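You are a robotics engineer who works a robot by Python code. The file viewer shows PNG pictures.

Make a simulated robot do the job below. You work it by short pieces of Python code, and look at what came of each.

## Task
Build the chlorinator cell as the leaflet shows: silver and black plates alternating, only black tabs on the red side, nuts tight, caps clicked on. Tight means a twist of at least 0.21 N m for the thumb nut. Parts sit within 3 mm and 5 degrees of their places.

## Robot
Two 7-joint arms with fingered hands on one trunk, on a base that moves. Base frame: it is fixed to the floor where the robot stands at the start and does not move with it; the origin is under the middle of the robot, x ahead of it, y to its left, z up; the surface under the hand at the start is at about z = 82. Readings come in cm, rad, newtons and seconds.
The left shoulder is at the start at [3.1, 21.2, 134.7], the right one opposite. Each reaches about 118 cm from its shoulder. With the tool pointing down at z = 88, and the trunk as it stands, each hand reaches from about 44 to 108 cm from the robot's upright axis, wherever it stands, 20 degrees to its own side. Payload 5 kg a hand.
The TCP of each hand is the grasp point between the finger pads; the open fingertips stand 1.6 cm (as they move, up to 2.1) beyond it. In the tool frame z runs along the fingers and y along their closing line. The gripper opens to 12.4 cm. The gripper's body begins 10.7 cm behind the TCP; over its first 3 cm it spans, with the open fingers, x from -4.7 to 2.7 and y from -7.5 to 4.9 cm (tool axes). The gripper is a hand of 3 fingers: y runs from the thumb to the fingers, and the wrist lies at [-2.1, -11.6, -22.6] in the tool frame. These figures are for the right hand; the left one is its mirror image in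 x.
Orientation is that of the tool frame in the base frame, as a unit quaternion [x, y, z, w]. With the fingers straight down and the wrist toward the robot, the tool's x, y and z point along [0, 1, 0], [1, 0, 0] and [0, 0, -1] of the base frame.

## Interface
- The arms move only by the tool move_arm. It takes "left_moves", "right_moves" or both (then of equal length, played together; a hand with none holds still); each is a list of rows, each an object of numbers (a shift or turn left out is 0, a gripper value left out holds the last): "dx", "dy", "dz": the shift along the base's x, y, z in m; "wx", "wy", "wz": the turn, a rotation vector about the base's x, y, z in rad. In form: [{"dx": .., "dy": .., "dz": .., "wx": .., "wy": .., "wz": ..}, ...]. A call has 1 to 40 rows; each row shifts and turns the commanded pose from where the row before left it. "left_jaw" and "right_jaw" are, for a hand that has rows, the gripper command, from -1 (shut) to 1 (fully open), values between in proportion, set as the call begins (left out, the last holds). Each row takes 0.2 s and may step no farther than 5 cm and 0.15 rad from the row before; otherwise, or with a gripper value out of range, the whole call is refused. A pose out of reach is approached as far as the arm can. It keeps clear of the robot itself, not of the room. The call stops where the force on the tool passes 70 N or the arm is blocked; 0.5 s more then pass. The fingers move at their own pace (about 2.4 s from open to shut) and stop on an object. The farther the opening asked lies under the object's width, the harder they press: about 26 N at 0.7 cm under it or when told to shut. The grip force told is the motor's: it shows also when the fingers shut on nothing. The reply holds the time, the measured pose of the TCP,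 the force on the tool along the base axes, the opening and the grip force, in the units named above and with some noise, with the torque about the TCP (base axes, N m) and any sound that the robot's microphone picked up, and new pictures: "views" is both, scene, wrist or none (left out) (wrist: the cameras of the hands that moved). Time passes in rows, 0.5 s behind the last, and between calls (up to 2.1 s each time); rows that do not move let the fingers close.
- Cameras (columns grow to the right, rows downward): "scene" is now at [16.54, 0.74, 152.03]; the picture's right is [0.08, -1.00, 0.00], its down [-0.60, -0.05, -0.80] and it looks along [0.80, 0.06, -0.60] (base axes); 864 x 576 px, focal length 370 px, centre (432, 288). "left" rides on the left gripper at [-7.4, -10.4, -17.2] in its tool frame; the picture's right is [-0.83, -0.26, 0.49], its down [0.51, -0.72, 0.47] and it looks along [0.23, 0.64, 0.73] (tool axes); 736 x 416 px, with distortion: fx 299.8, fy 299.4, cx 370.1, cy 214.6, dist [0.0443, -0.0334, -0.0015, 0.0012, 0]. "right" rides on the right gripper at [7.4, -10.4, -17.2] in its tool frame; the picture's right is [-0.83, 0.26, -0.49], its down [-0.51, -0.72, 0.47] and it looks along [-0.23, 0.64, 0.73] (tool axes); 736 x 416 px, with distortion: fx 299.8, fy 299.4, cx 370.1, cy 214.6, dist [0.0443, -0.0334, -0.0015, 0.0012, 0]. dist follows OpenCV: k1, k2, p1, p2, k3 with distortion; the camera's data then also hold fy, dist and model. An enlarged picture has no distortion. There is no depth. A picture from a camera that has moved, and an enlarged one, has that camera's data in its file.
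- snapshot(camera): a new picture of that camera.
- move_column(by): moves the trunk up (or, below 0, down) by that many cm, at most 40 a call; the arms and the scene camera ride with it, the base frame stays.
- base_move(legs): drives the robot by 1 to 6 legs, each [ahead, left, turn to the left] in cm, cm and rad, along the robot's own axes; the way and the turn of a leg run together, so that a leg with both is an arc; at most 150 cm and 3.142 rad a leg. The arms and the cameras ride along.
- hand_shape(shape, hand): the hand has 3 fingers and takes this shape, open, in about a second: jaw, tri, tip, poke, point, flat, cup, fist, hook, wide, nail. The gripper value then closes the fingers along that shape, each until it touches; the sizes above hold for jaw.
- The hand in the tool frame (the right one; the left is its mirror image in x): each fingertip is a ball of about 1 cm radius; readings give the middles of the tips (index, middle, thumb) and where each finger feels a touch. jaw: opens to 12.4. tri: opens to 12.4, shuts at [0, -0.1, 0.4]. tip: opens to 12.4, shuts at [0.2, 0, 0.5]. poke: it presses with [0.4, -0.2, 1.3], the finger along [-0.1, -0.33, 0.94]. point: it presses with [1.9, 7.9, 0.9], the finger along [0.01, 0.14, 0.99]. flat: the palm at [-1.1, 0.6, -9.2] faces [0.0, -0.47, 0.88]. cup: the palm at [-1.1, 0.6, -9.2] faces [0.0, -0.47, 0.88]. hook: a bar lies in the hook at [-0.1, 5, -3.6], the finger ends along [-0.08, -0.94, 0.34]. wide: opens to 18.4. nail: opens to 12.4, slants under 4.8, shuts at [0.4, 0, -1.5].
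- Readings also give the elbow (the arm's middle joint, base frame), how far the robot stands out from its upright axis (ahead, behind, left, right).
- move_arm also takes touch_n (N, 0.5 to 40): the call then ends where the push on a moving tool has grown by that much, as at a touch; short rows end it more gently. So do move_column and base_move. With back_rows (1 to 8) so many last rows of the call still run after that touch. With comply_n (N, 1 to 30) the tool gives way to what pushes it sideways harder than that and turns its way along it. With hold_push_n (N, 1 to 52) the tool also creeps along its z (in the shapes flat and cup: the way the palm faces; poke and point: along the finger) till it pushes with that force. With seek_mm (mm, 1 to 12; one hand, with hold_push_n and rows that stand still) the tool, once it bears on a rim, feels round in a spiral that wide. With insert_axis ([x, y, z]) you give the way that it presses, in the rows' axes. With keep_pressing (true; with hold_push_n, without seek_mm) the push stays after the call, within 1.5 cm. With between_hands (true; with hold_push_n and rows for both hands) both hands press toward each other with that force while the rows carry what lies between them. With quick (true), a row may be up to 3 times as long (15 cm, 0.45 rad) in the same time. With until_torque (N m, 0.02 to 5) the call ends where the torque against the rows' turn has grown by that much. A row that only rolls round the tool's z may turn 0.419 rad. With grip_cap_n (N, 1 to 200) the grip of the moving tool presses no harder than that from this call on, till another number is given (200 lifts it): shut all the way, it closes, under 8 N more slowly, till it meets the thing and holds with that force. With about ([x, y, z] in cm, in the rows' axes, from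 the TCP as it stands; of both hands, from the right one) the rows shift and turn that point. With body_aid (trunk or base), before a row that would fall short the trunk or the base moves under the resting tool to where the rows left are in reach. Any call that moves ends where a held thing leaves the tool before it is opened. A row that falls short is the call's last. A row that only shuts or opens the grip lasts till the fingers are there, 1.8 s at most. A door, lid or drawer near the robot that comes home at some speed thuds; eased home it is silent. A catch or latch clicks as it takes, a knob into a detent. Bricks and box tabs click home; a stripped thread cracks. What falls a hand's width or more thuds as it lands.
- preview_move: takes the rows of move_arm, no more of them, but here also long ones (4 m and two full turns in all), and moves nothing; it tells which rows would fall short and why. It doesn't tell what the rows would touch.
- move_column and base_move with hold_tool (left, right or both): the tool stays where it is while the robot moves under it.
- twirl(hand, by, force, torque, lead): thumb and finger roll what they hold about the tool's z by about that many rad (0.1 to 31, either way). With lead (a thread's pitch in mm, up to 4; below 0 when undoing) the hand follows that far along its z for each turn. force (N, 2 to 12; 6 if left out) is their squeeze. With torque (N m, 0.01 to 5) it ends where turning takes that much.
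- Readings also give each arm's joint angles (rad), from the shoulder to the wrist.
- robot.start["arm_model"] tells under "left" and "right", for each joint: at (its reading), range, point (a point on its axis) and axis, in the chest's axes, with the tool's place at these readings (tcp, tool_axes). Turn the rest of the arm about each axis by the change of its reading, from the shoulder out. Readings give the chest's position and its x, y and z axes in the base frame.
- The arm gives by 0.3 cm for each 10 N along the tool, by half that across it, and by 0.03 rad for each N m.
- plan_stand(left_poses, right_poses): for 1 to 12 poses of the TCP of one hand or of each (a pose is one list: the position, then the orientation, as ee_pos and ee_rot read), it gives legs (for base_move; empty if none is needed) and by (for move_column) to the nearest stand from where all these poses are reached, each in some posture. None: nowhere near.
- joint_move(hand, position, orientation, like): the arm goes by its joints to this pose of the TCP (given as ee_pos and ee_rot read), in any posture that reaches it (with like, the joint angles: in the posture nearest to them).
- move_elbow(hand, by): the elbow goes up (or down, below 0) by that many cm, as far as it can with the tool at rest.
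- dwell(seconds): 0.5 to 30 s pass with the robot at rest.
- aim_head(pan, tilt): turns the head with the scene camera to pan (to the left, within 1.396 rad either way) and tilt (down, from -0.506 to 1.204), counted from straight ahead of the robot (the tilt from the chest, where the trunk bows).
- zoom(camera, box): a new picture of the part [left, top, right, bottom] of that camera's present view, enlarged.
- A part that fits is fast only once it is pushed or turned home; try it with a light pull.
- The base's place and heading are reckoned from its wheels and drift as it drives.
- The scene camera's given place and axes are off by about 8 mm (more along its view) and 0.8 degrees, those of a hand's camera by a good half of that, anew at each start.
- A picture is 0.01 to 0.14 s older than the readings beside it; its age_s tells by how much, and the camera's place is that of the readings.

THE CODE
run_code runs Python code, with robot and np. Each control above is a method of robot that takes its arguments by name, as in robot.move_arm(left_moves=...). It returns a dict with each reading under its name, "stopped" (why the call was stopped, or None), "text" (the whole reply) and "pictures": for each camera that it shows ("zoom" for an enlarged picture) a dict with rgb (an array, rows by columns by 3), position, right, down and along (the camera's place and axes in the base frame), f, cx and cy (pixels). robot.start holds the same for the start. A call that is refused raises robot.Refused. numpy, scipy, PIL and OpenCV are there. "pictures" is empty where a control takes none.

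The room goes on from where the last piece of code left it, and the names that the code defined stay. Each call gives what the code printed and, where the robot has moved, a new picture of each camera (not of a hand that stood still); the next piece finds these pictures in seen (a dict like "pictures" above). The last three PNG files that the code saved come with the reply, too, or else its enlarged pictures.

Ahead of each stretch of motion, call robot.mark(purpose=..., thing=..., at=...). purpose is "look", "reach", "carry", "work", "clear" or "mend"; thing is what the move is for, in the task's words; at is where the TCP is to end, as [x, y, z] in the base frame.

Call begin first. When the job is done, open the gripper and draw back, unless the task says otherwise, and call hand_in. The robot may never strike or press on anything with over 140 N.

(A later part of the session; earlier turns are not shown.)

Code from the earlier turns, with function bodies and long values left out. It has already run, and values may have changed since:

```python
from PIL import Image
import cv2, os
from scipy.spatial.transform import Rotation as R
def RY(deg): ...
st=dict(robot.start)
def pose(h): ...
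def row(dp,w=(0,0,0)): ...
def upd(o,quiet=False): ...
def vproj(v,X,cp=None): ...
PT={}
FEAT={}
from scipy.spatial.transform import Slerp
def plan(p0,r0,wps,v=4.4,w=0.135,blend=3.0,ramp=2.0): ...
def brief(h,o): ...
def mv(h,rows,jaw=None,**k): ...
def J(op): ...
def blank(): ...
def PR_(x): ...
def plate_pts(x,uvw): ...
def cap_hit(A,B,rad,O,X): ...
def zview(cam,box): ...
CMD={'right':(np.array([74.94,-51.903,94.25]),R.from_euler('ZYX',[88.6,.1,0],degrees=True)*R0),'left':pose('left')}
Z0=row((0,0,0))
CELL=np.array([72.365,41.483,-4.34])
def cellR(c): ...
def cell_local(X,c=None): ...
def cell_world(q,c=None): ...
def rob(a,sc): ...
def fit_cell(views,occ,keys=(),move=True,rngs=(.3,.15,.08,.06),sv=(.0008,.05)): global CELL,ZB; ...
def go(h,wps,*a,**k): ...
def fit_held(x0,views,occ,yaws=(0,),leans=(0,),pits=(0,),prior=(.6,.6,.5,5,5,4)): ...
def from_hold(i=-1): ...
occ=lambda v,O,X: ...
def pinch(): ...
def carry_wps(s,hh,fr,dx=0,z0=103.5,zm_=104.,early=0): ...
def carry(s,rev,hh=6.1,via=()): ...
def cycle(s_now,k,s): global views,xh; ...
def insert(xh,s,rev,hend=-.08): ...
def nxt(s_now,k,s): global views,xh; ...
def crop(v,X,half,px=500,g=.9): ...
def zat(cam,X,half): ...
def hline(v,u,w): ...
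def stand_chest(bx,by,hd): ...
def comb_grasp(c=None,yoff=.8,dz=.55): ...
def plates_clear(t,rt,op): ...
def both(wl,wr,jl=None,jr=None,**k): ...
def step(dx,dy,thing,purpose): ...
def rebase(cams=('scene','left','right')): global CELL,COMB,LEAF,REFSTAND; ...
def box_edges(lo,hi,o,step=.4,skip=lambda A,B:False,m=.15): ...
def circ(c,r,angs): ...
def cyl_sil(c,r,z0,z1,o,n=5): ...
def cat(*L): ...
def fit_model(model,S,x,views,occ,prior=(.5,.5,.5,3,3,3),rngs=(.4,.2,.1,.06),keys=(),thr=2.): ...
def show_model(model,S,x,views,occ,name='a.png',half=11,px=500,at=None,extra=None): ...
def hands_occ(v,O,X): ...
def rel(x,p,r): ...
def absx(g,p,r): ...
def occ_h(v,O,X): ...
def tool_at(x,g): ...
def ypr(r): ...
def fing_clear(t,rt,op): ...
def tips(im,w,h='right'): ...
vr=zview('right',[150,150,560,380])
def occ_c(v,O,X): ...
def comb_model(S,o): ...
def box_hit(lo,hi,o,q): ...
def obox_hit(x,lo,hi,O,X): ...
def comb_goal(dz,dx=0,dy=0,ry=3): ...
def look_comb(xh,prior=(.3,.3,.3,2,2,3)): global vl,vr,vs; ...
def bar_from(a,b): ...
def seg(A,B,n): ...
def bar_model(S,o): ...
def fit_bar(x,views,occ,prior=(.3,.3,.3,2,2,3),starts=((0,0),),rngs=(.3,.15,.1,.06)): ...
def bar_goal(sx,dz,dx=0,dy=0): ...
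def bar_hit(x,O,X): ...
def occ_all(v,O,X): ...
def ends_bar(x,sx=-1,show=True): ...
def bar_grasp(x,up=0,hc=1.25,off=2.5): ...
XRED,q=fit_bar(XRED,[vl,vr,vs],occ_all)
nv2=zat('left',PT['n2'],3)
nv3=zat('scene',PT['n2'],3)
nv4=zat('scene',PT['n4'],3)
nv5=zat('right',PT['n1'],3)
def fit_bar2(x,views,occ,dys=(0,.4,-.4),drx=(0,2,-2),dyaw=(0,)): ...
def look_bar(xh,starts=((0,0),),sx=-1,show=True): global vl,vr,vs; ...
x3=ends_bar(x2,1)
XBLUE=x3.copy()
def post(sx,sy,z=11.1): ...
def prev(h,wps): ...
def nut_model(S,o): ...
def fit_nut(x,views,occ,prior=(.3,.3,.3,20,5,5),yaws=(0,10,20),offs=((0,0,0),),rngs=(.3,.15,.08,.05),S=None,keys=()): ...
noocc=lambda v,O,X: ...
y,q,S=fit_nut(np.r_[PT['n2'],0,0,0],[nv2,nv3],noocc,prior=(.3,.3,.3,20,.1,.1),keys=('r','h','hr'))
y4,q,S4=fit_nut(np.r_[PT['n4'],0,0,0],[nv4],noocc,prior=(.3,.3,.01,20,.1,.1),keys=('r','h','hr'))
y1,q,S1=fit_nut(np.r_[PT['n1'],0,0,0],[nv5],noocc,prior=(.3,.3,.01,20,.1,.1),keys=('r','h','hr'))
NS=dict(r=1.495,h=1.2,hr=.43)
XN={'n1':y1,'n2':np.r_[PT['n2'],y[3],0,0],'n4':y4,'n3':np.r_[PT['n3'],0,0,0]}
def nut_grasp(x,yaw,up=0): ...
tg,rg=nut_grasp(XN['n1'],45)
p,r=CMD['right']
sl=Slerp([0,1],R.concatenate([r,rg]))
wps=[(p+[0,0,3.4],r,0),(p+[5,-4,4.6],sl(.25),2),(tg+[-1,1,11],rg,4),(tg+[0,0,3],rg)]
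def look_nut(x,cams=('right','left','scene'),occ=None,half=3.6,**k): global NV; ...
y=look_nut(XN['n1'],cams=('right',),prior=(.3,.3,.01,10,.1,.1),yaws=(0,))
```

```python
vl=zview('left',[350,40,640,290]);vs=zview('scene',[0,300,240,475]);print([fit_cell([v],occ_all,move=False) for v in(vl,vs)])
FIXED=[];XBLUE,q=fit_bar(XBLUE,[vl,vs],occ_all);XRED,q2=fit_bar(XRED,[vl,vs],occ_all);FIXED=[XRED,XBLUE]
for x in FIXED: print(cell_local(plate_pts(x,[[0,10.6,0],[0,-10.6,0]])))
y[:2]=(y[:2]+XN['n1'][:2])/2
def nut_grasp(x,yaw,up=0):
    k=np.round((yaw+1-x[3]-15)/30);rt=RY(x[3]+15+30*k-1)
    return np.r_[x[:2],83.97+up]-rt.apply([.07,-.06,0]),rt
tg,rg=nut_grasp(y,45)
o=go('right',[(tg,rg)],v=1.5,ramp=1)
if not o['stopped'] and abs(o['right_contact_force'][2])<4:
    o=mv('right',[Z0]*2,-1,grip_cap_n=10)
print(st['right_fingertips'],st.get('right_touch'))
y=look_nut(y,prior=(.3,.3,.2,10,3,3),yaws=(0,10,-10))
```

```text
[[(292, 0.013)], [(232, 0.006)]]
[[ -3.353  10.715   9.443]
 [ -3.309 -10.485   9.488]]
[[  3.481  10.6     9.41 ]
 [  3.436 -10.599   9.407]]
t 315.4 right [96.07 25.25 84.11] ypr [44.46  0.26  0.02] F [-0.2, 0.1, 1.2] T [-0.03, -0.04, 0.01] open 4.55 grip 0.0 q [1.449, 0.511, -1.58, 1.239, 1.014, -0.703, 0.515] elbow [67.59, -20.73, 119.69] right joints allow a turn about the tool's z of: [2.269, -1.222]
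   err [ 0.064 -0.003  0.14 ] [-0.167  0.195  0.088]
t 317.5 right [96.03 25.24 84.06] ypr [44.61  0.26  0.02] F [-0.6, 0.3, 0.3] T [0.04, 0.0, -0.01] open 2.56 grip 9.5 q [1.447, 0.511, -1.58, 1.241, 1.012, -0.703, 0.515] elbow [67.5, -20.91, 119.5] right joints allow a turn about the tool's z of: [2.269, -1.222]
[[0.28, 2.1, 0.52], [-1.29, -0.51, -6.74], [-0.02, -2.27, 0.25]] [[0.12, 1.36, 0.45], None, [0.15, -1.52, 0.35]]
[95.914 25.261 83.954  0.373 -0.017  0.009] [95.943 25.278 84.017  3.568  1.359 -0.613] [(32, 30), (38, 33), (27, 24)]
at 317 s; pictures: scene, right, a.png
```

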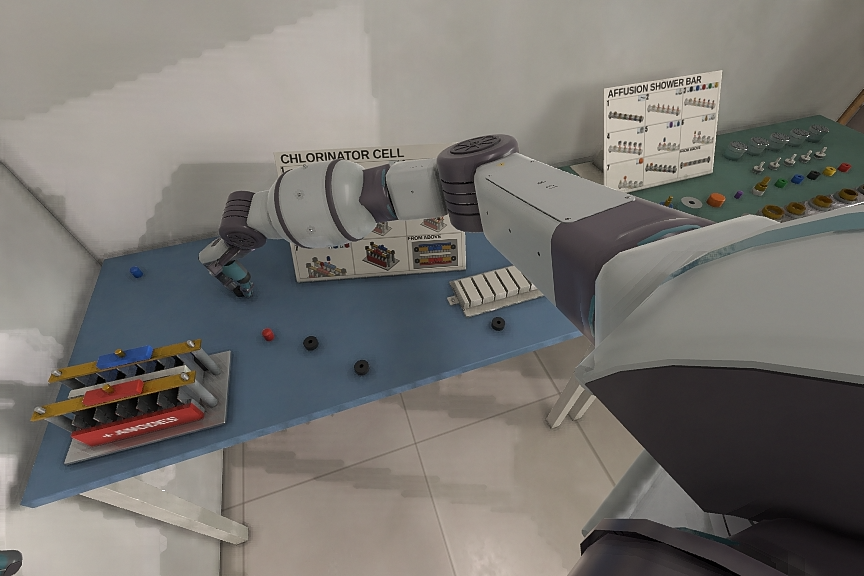

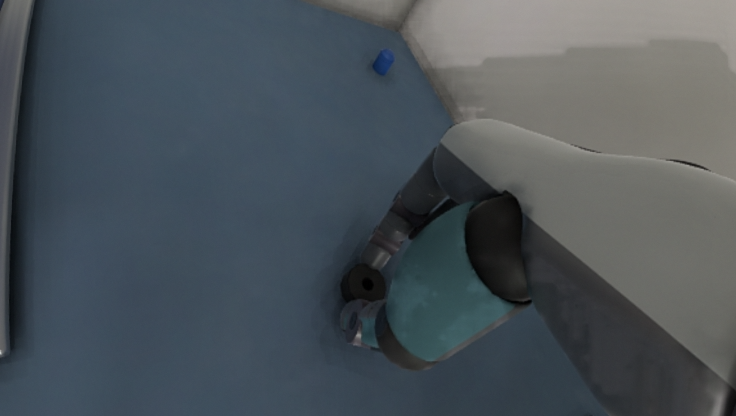

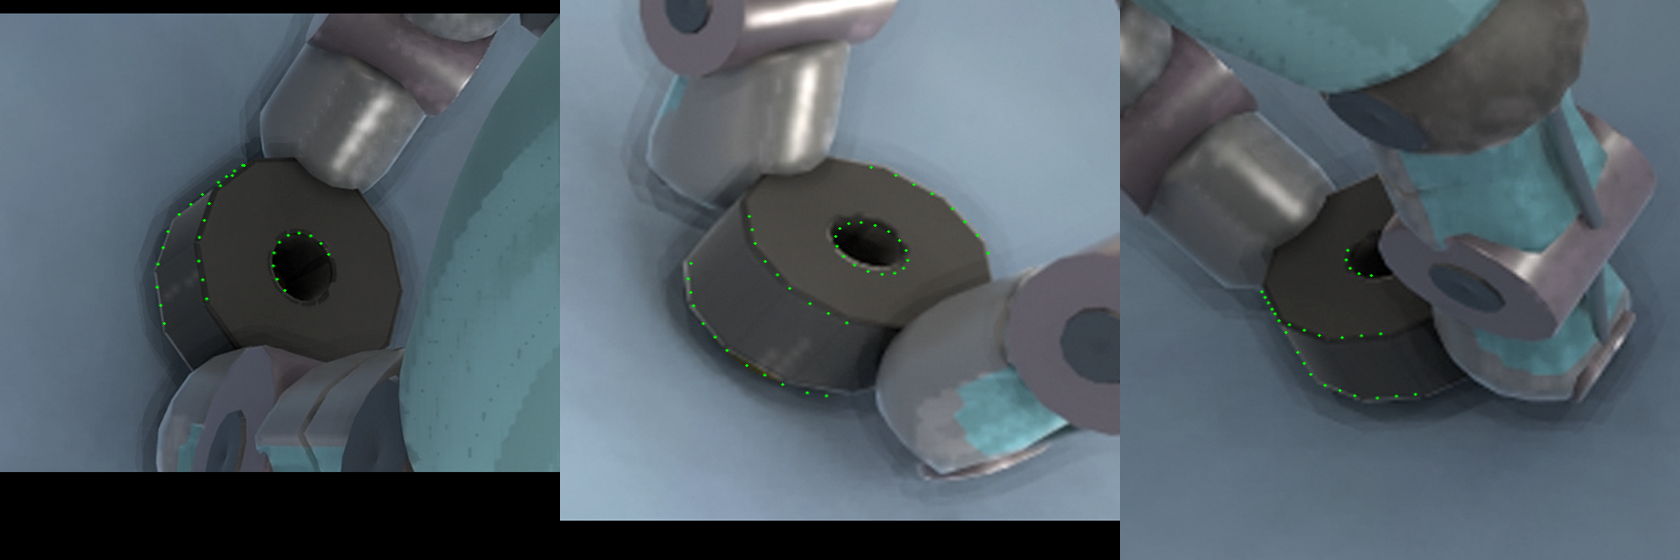

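```python
FEAT.pop('n1',None)
p0,r0=pose('right');y[2]=83.97;y[4:]=0;gn=rel(y,p0,r0);print(gn[0])
def nut_tool(sx,sy,ztop,yaw,g,dxy=(0,0)):
    rt=RY(yaw);return cell_world([sx*3.4+dxy[0],sy*10.6+dxy[1],ztop])-rt.apply(g[0]),rt
SX,SY=1,-1
th,rh=nut_tool(SX,SY,13.4,80,gn);p,r=CMD['right']
wps=[(p+[0,0,4],r,2),(np.array([86,27.5,98.5]),RY(65),5),(th+[0.8,-.2,1.7],rh,1.5),(th,rh)]
robot.mark(purpose='carry',thing='thumb nut',at=(th-[0,0,.6]).tolist())
o=go('right',wps,v=3.6,hold=1)
def occ_n(v,O,X):
    out=np.zeros(len(X),bool)
    for h in('right',):
        s=v['st'];p=np.array(s[h+'_ee_pos']);r=R.from_quat(s[h+'_ee_rot']);t=np.array(s[h+'_fingertips']);o=r.inv().apply(O-p);q=r.inv().apply(X-p);q=q+(o-q)/np.linalg.norm(o-q,axis=1)[:,None]*.1
        for A,B,rad in[(t[0],t[0]*[1,.6,1]+[.3,3,-4.5],1.15),(t[2],t[2]*[1,.8,1]+[0,-2.2,-4],1.2),(t[2]*[1,.9,1]+[0,-1.2,-2.4],t[2]*[1,.8,1]+[0,-2.2,-4],1.5),(t[2]*[1,.8,1]+[0,-2.2,-4],np.array([1,-3.5,-11]),2.0),(np.array([0,3.5,-4]),np.array([-1,1,-11]),3.0)]: out|=cap_hit(np.array(A,float),np.array(B,float),rad,o,q)
    return out
def reg():
    global vl,vr,vs
    vl=zview('left',[350,40,640,290]);vr=zview('right',[0,0,736,416]);vs=zview('scene',[0,300,240,475])
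    print([fit_cell([v],occ_all,move=False,rngs=(.25,.12,.08,.06)) for v in(vl,vr,vs)]);return dict(left=vl,right=vr,scene=vs)
def nut_at_post(x,sx,sy,cams=('right','left','scene'),show=True,**k):
    global NV
    U=reg();NV=[]
    for c in cams:
        v=zat(c,x[:3]-[0,0,1.2],5.5);v['dv']=U[c]['dv'].copy();NV.append(v)
    y,q=fit_nut(x,NV,occ_n,**k);ax=PR_(y).apply([0,0,1])
    print(np.array(x),y,q,'top',cell_local(y[:3])-[sx*3.4,sy*10.6,0],'bottom',cell_local(y[:3]-ax*1.68)-[sx*3.4,sy*10.6,0],'tilt',np.degrees(cellR(CELL).inv().apply(ax)[:2]))
    def studs(im,w):
        for rr,z in((.4,9.9),(.3,11.1)):
            for u in vproj(w,cell_world(np.array(circ([sx*3.4,sy*10.6,z],rr,np.linspace(0,6.28,24))[0]))): cv2.circle(im,tuple(np.round(u*16).astype(int)),16,(255,0,255),-1,cv2.LINE_AA,4)
    if show: show_model(nut_model,NS,y,NV,occ_n,'a.png',half=3.3,px=620,at=y[:3]-[0,0,1.3],extra=studs)
    return y
p,r=pose('right');y=nut_at_post(absx(gn,p,r),SX,SY,yaws=(0,10,-10));print(st['right_fingertips'])
```

```text
[ 0.088 -0.035  0.09 ]
t 320.2 right [74.99 30.53 97.06] ypr [79.79 -0.24 -0.09] F [0.3, -0.6, -0.2] T [-0.01, -0.01, 0.03] open 2.56 grip 10.0 q [1.562, 0.611, -1.574, 1.747, 1.257, -0.819, 0.147] elbow [68.71, -24.99, 124.89] right joints allow a turn about the tool's z of: [2.793, -2.967]
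   err [-0.243 -0.008  0.188] [ 0.218 -0.134 -0.212]
[[(290, 0.015)], [(154, 0.016)], [(234, 0.006)]]
[74.897 30.512 96.97  38.746  0.241 -0.446] [74.878 30.449 96.924 35.296  1.072  0.002] [(42, 42), (57, 57), (53, 52)] top [-0.255 -0.09  13.542] bottom [-0.275 -0.066 11.863] tilt [ 0.687 -0.823]
[[0.28, 2.1, 0.52], [-1.28, -0.43, -7.14], [-0.02, -2.27, 0.25]]
at 320 s; pictures: scene, right, a.png
```

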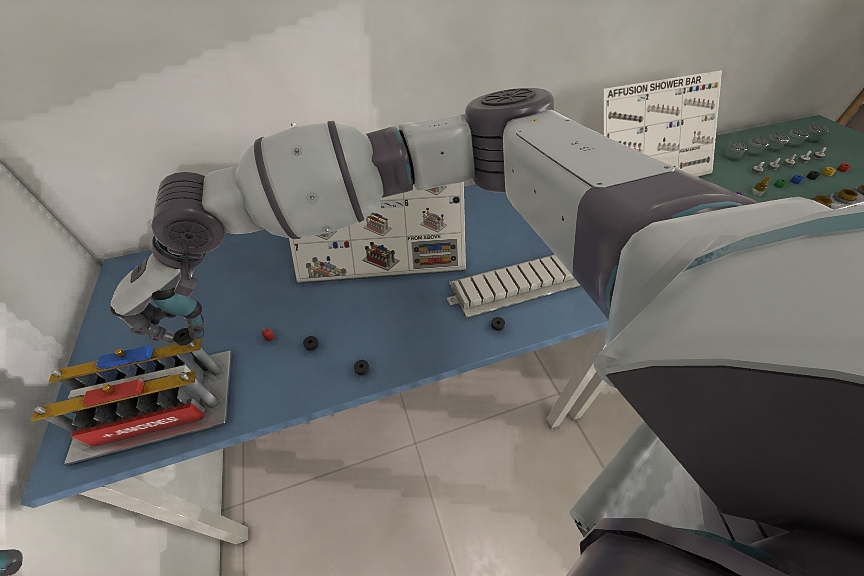

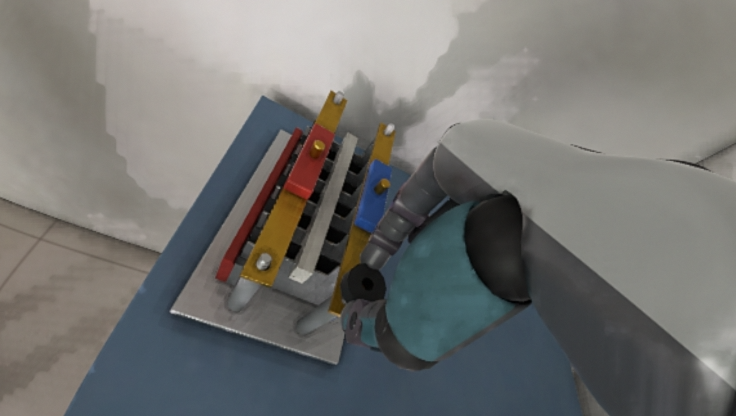

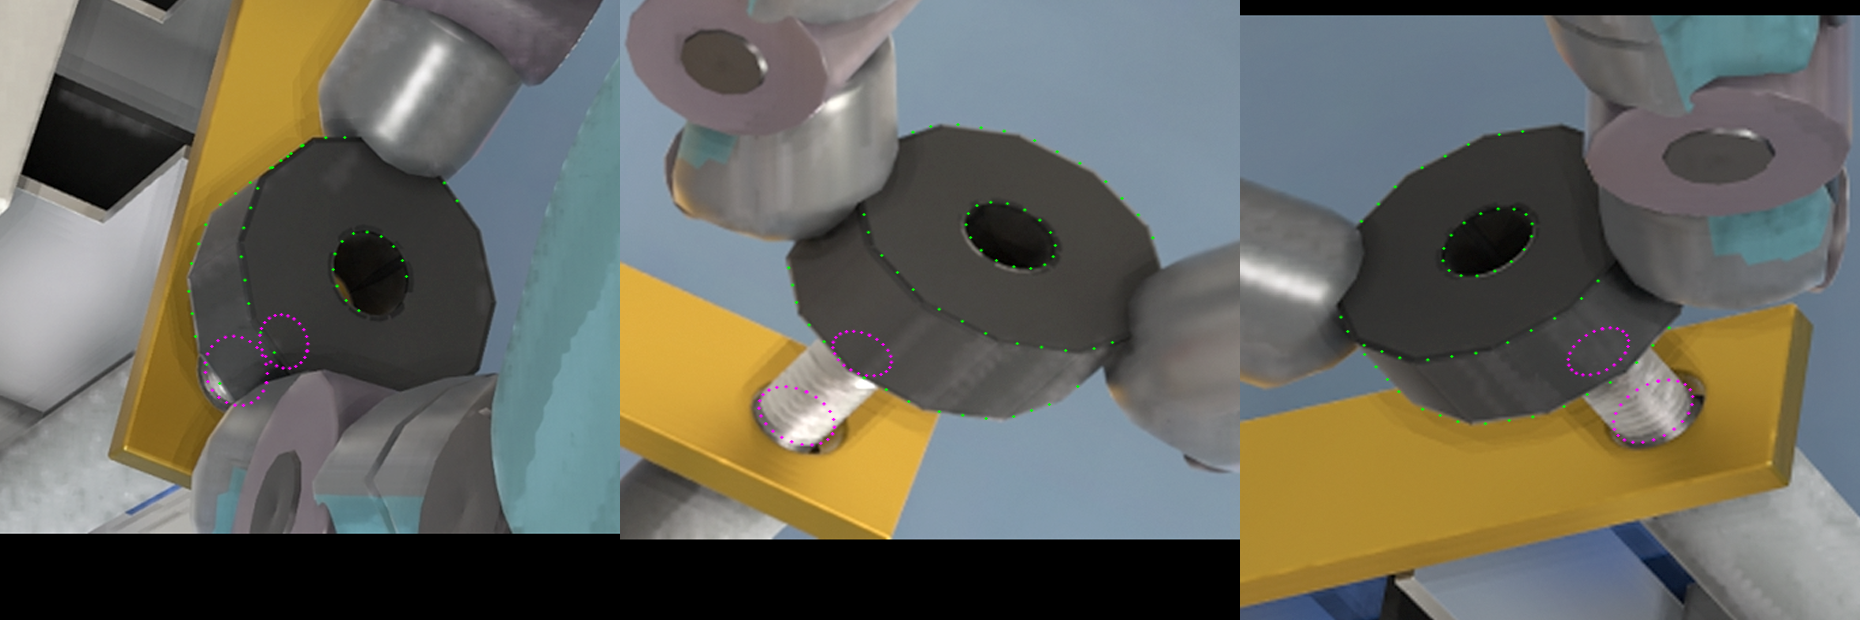

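```python
def nut_rel(y,p,r):
    ax=PR_(y).apply([0,0,1]);b=y[:3]-ax*1.68;return (r.inv().apply(b+[0,0,1.68]-p),r.inv()*PR_(y))
p0,r0=pose('right');gn=rel(y,p0,r0);gb=nut_rel(y,p0,r0)
th,rh=nut_tool(SX,SY,12.92,80,gb)
o=go('right',[(th,rh)],v=.3,ramp=1)
p,r=pose('right');y=nut_at_post(absx(gn,p,r),SX,SY,yaws=(0,))
```

```text
t 321.0 right [75.11 30.71 96.33] ypr [79.67 -0.32  0.26] F [-0.3, -0.1, 0.1] T [-0.01, -0.01, 0.02] open 2.7 grip 9.5 q [1.555, 0.604, -1.576, 1.735, 1.255, -0.812, 0.141] elbow [68.44, -24.75, 124.61] right joints allow a turn about the tool's z of: [2.793, -2.967]
   err [-0.16   0.135 -0.107] [ 0.362  0.198 -0.327]
[[(284, 0.012)], [(153, 0.014)], [(226, 0.006)]]
[74.997 30.63  96.194 35.178  1.382  0.19 ] [74.945 30.666 96.323 34.356  1.339  1.408] [(43, 42), (57, 57), (54, 49)] top [-0.206  0.132 12.941] bottom [-0.262  0.136 11.262] tilt [ 1.936 -0.159]
at 321 s; pictures: scene, right, a.png
```

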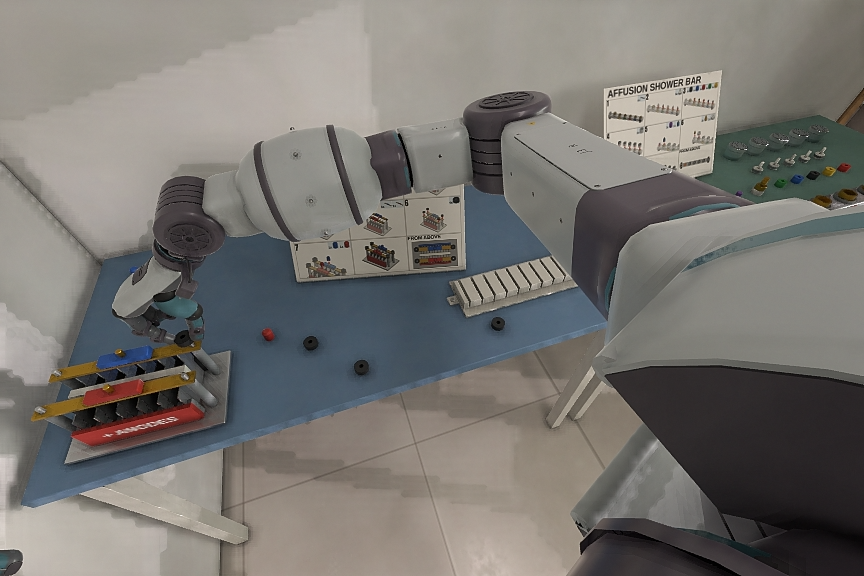

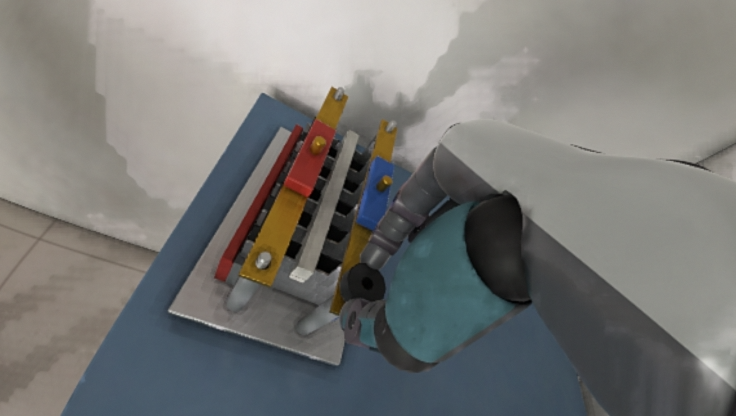

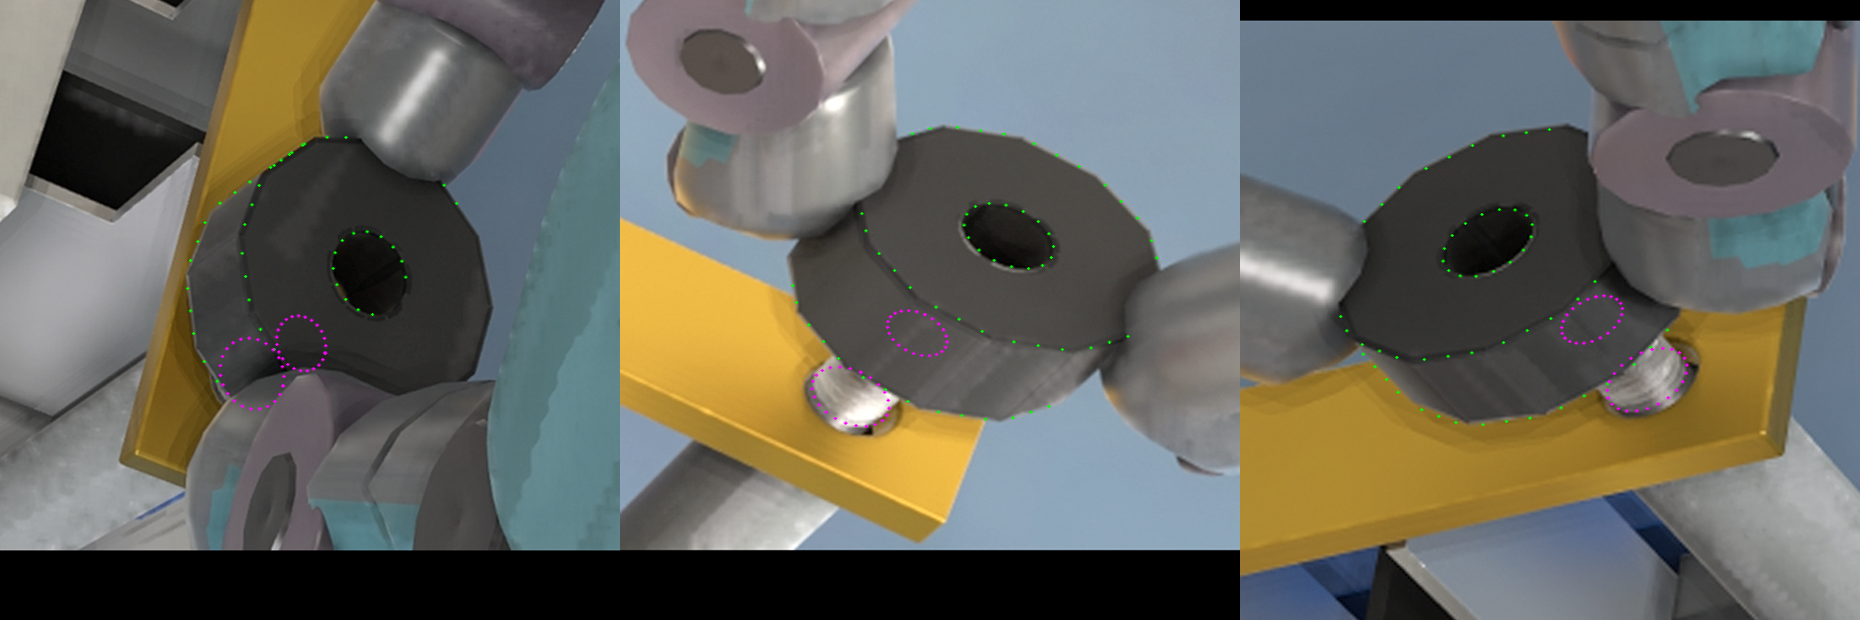

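```python
def nut_off(y,sx,sy):
    ax=PR_(y).apply([0,0,1]);return cell_local(y[:3]-ax*1.2)-[sx*3.4,sy*10.6,0]
e=nut_off(y,SX,SY);p,r=CMD['right'];d=cellR(CELL).apply([-e[0],-e[1],0]);print(e)
o=go('right',[(p+d,r)],v=.3,ramp=0)
y=nut_at_post(y+np.r_[d,0,0,0],SX,SY,yaws=(0,))
```

```text
[-0.246  0.135 11.742]
t 321.5 right [75.3  30.47 96.47] ypr [79.67 -0.33  0.15] F [0.0, -0.5, -0.1] T [0.02, -0.02, 0.0] open 2.7 grip 10.3 q [1.555, 0.607, -1.574, 1.733, 1.262, -0.812, 0.134] elbow [68.4, -24.66, 124.56] right joints allow a turn about the tool's z of: [2.793, -2.967]
   err [-0.149  0.002  0.07 ] [ 0.225  0.015 -0.212]
[[(289, 0.015)], [(155, 0.014)], [(232, 0.006)]]
[75.18  30.512 96.323 34.356  1.339  1.408] [75.217 30.479 96.454 33.742  1.248  1.39 ] [(38, 37), (58, 58), (54, 49)] top [ 0.08  -0.034 13.073] bottom [ 0.025 -0.031 11.394] tilt [ 1.864 -0.12 ]
at 322 s; pictures: scene, a.png
```

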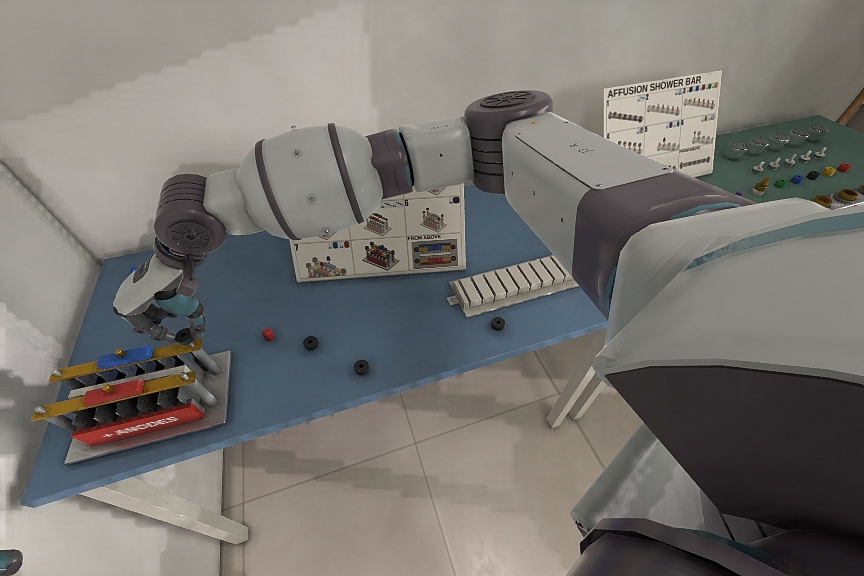

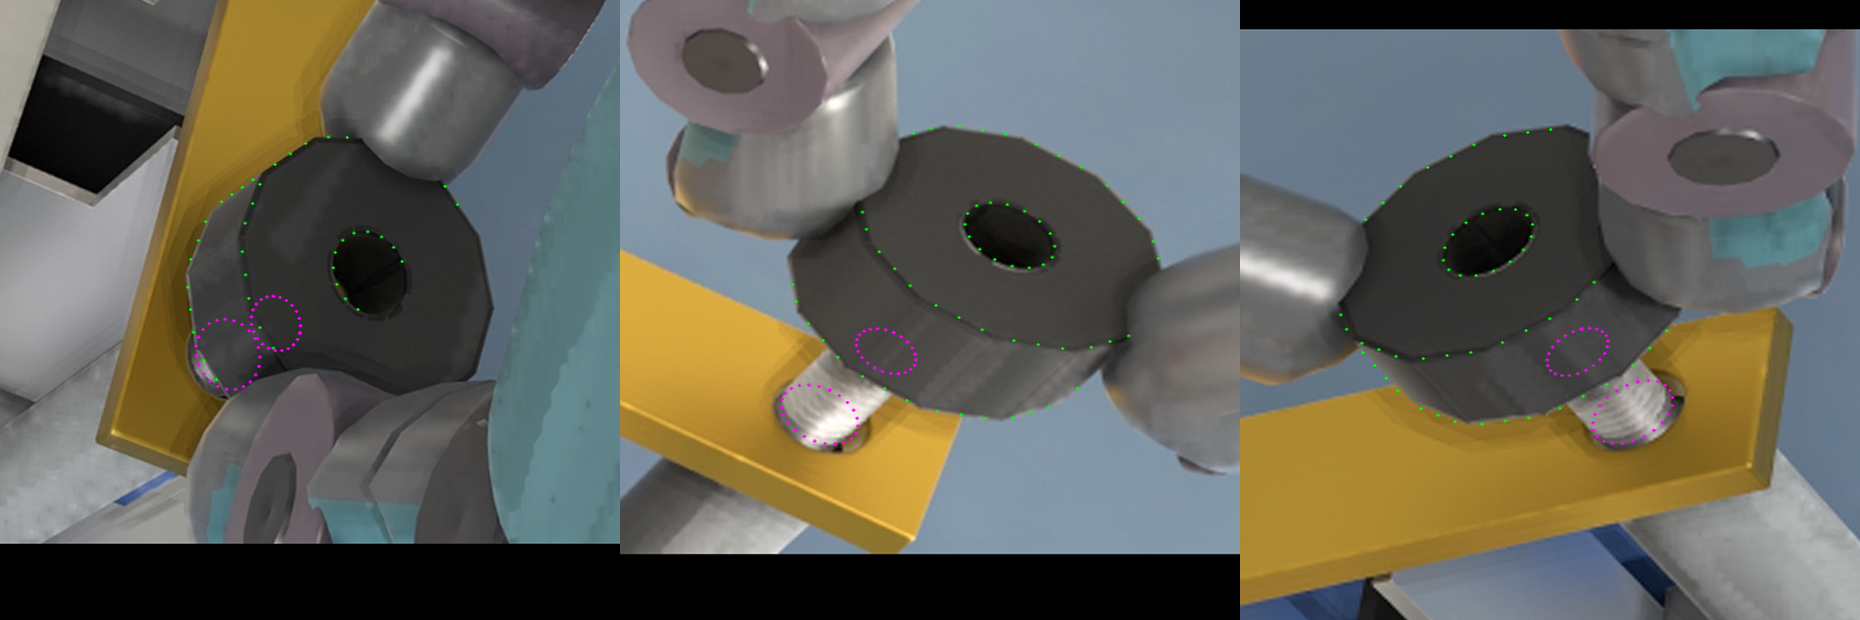

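```python
p,r=CMD['right']
o=go('right',[(p+[0,0,-1.5],r)],v=.2,ramp=0,touch_n=3)
p,r=pose('right');y=nut_at_post(absx(gn,p,r),SX,SY,yaws=(0,));print(st['right_fingertips']);print(o['text'][-400:])
```

```text
t 322.9 right [75.58 30.46 96.03] ypr [79.67 -0.33  0.15] F [-0.5, -0.2, 1.3] T [0.0, 0.01, -0.02] open 2.64 grip 9.6 q [1.566, 0.607, -1.59, 1.726, 1.267, -0.798, 0.133] elbow [68.32, -24.59, 124.95] right joints allow a turn about the tool's z of: [2.793, -2.967] stopped in row 4 (right hand): the force on the tool changed by as much as was asked; the commanded pose now lies on the row's line, as far along as the tool got
[[(287, 0.012)], [(155, 0.012)], [(230, 0.006)]]
[75.468 30.38  95.894 35.18   1.308  0.102] [75.434 30.454 96.113 33.375  5.005  4.62 ] [(46, 42), (58, 58), (55, 53)] top [ 0.299 -0.042 12.732] bottom [ 0.102 -0.009 11.064] tilt [ 6.702 -1.101]
[[0.28, 2.1, 0.52], [-1.32, -0.33, -7.01], [0.05, -2.34, 0.3]]
heading: [12.61, 3.12, 0.35]
stands out: [73.9, 26.0, 51.5, 53.3]
chest position: [13.5, 3.47, 135.5]
chest axes: [[0.9118, 0.3346, -0.2381], [-0.3445, 0.9388, 0.0], [0.2235, 0.082, 0.9712]]
head pan, tilt: [-0.702, 0.848]
stops so far: 1
stopped in row 4 (right hand): the force on the tool changed by as much as was asked; the commanded pose now lies on the row's line, as far along as the tool got
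at 323 s; pictures: scene, right, a.png
```

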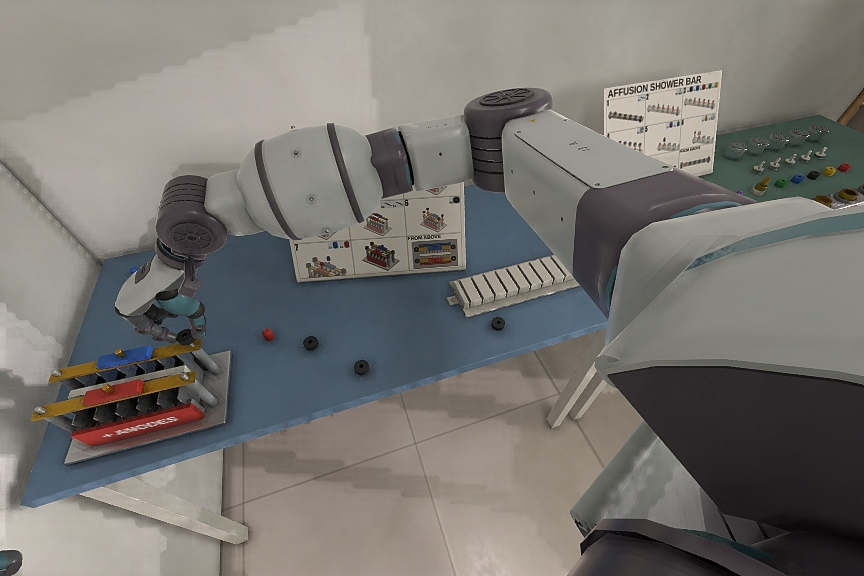

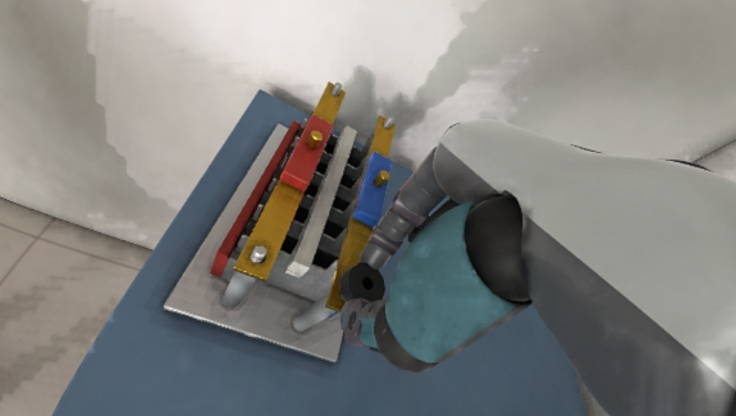

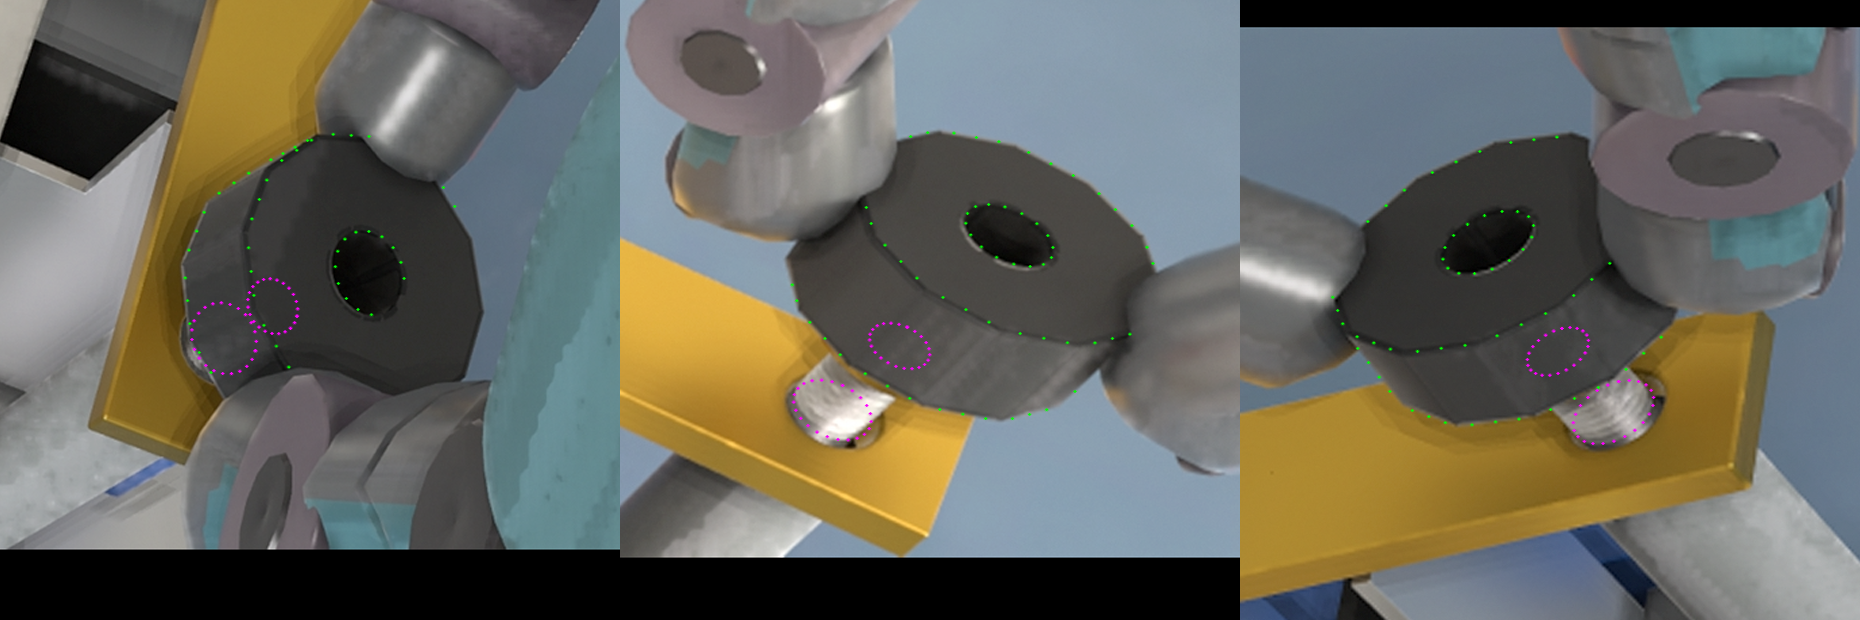

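```python
p,r=CMD['right'];d=cellR(CELL).apply([-.3,.04,0])
robot.mark(purpose='work',thing='thumb nut',at=(p+d).tolist())
o=go('right',[(p+d+[0,0,-.06],r)],v=.16,ramp=0)
y=nut_at_post(y+np.r_[d,0,0,0],SX,SY,yaws=(0,));print(st['right_fingertips'])
```

```text
t 323.7 right [75.31 30.42 95.9 ] ypr [80.24  0.02  0.23] F [-0.6, -0.1, -0.1] T [0.0, 0.02, -0.02] open 2.59 grip 10.2 q [1.567, 0.604, -1.592, 1.728, 1.272, -0.805, 0.124] elbow [68.06, -24.5, 124.69] right joints allow a turn about the tool's z of: [2.793, -2.967]
   err [ 0.209 -0.112 -0.07 ] [-0.185  0.153  0.433]
[[(282, 0.013)], [(150, 0.016)], [(227, 0.006)]]
[75.138 30.518 96.113 33.375  5.005  4.62 ] [75.194 30.488 95.948 36.028  1.731  2.15 ] [(44, 40), (56, 55), (53, 45)] top [ 0.057 -0.026 12.567] bottom [-0.024 -0.029 10.889] tilt [2.758 0.082]
[[0.28, 2.1, 0.52], [-1.32, -0.33, -7.01], [0.01, -2.25, 0.36]]
at 324 s; pictures: scene, a.png
```

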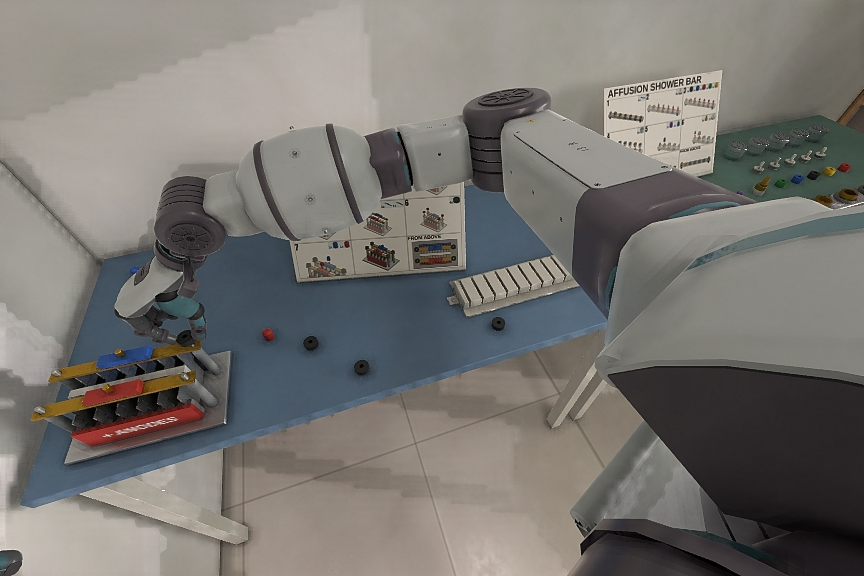

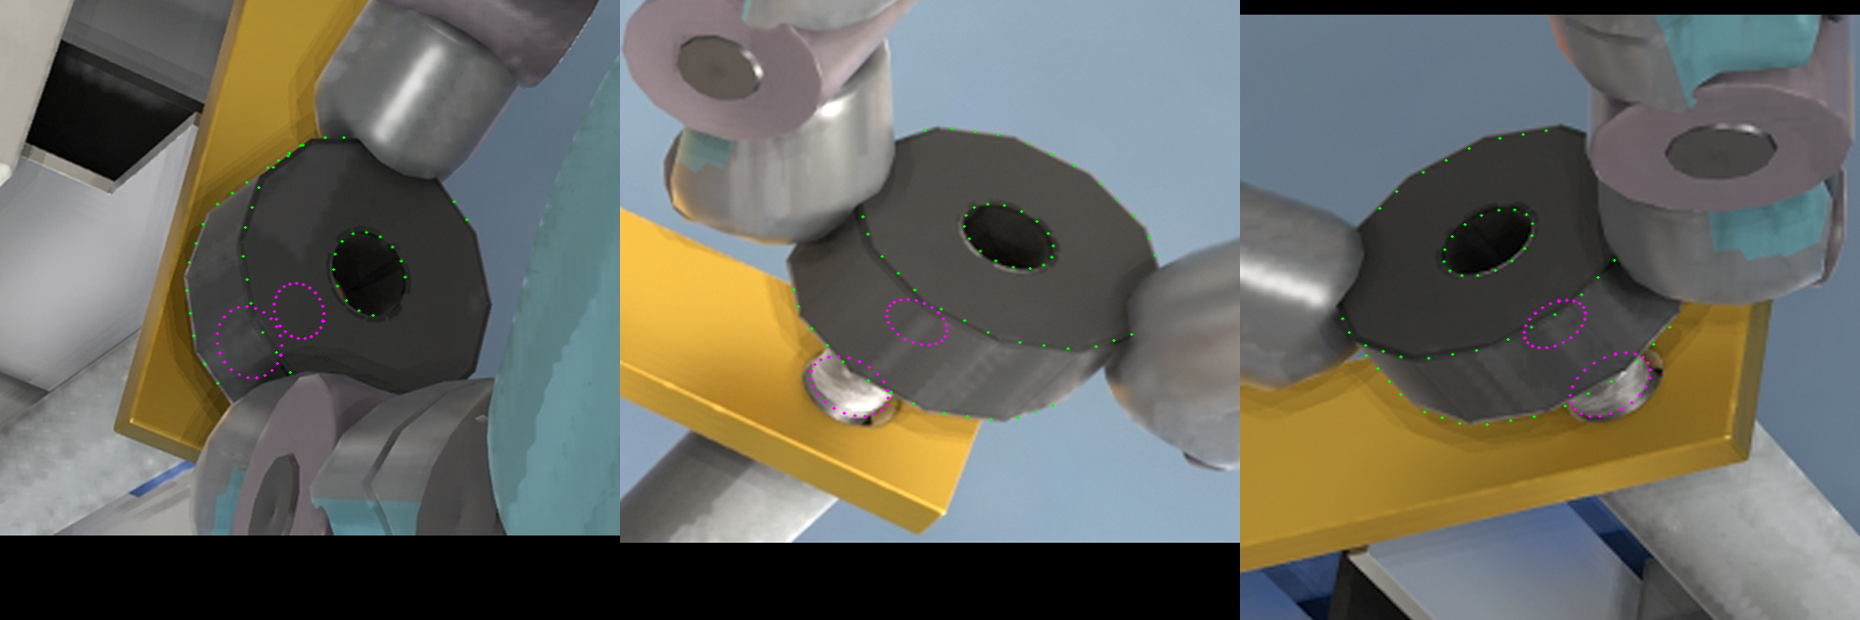

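```python
p,r=CMD['right']
o=go('right',[(p+[-.04,0,-1.1],r)],v=.16,ramp=0,touch_n=3)
p,r=pose('right');y=nut_at_post(absx(gn,p,r),SX,SY,yaws=(0,));print(st['right_fingertips'])
```

```text
t 325.2 right [75.32 30.51 95.55] ypr [80.24  0.02  0.23] F [1.3, -0.3, 0.1] T [0.0, 0.01, 0.05] open 2.55 grip 9.8 q [1.56, 0.6, -1.593, 1.724, 1.267, -0.801, 0.126] elbow [68.23, -24.79, 124.36] right joints allow a turn about the tool's z of: [2.793, -2.967] stopped in row 5 (right hand): the force on the tool changed by as much as was asked; the commanded pose now lies on the row's line, as far along as the tool got
[[(280, 0.012)], [(145, 0.014)], [(227, 0.007)]]
[75.208 30.428 95.415 35.745  1.121  0.411] [75.153 30.53  95.478 34.945  1.164 -0.273] [(44, 42), (57, 57), (53, 53)] top [ 0.013  0.012 12.097] bottom [-0.003  0.044 10.417] tilt [ 0.528 -1.072]
[[0.28, 2.1, 0.52], [-1.32, -0.33, -7.01], [0.01, -2.25, 0.36]]
at 325 s; pictures: scene, right, a.png
```

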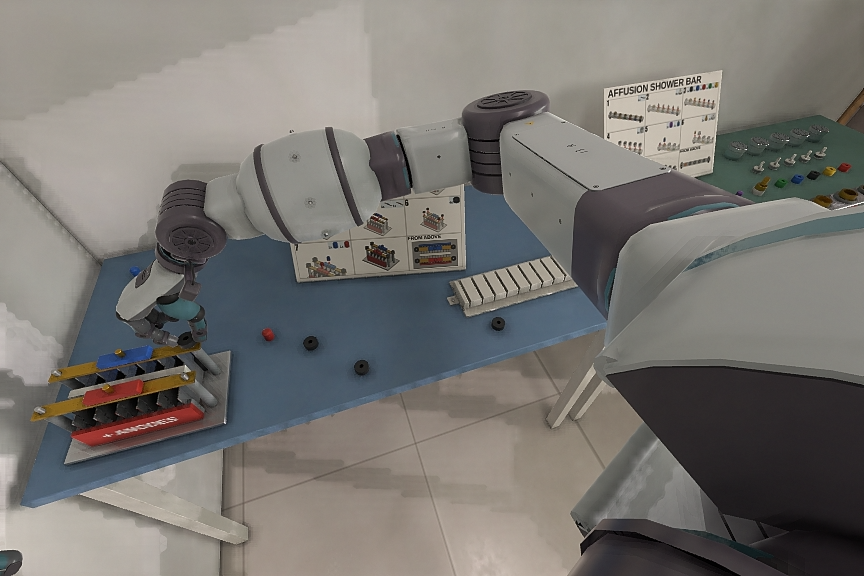

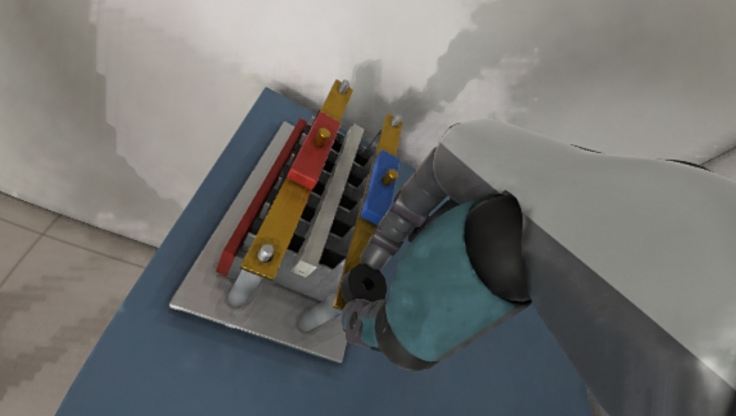

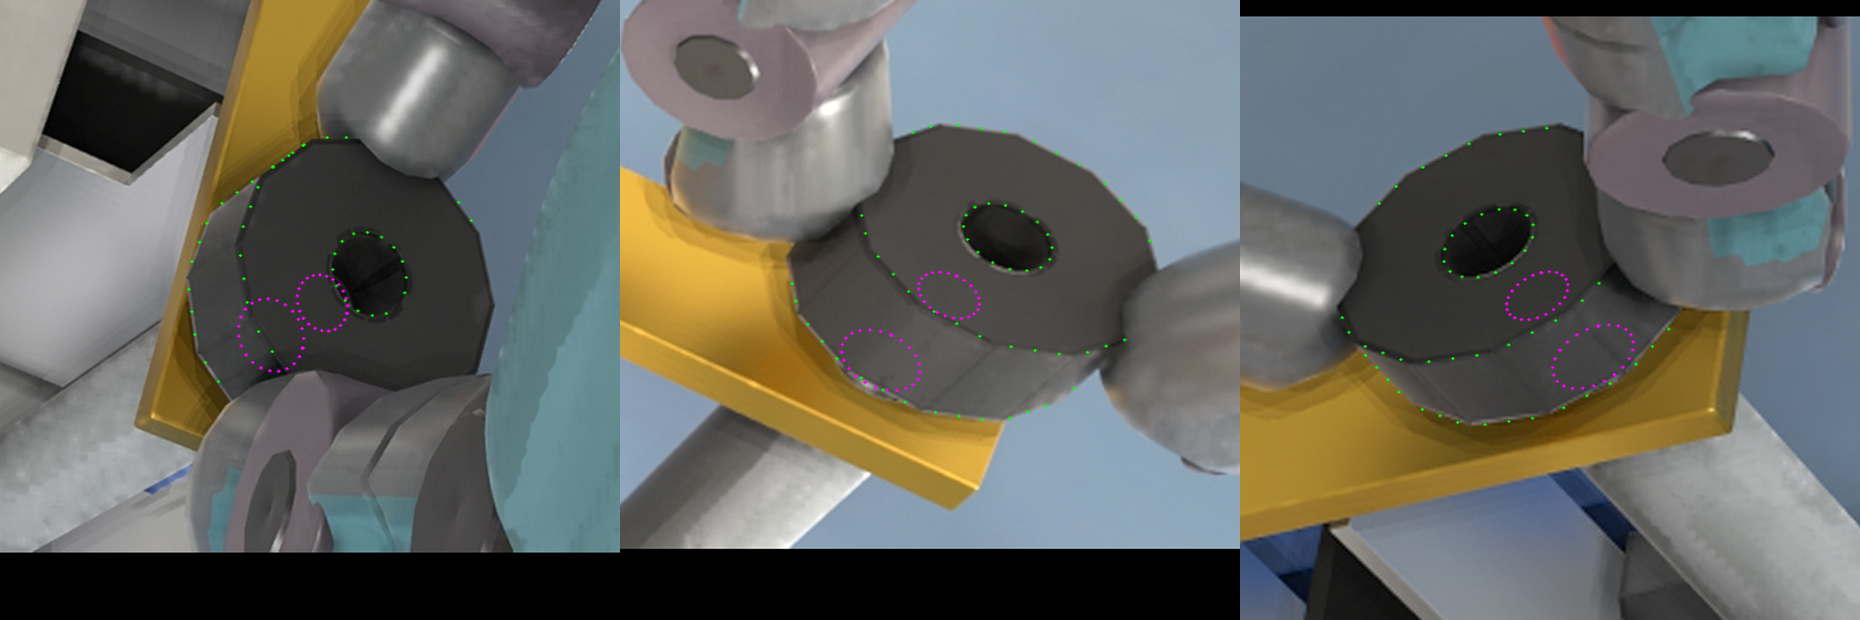

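```python
robot.mark(purpose='work',thing='thumb nut',at=(pose('right')[0]-[0,0,.5]).tolist())
o=upd(robot.twirl(hand='right',by=6.3,lead=1.25,torque=.1),True);brief('right',o);CMD['right']=pose('right')
y=nut_at_post(y-[0,0,.12,0,0,0],SX,SY,yaws=(0,10,20));print(st['right_fingertips'])
```

```text
t 345.7 right [75.24 30.53 95.4 ] ypr [80.24  0.02  0.23] F [0.3, -0.7, 0.4] T [-0.05, 0.02, 0.0] open 2.97 grip 0.1 q [1.559, 0.602, -1.593, 1.726, 1.264, -0.801, 0.127] elbow [68.29, -24.31, 124.35] fingers rolled: 6.318 strokes: 10
[[(286, 0.013)], [(159, 0.016)], [(219, 0.006)]]
[75.153 30.53  95.358 34.945  1.164 -0.273] [75.161 30.535 95.282 36.466  0.851 -0.035] [(58, 55), (71, 69), (70, 70)] top [ 0.021  0.017 11.901] bottom [ 0.005  0.037 10.221] tilt [ 0.531 -0.666]
[[0.63, 2.49, 0.49], [-1.35, -0.24, -6.2], [-0.61, -2.56, 0.33]]
at 346 s; pictures: scene, right, a.png
```

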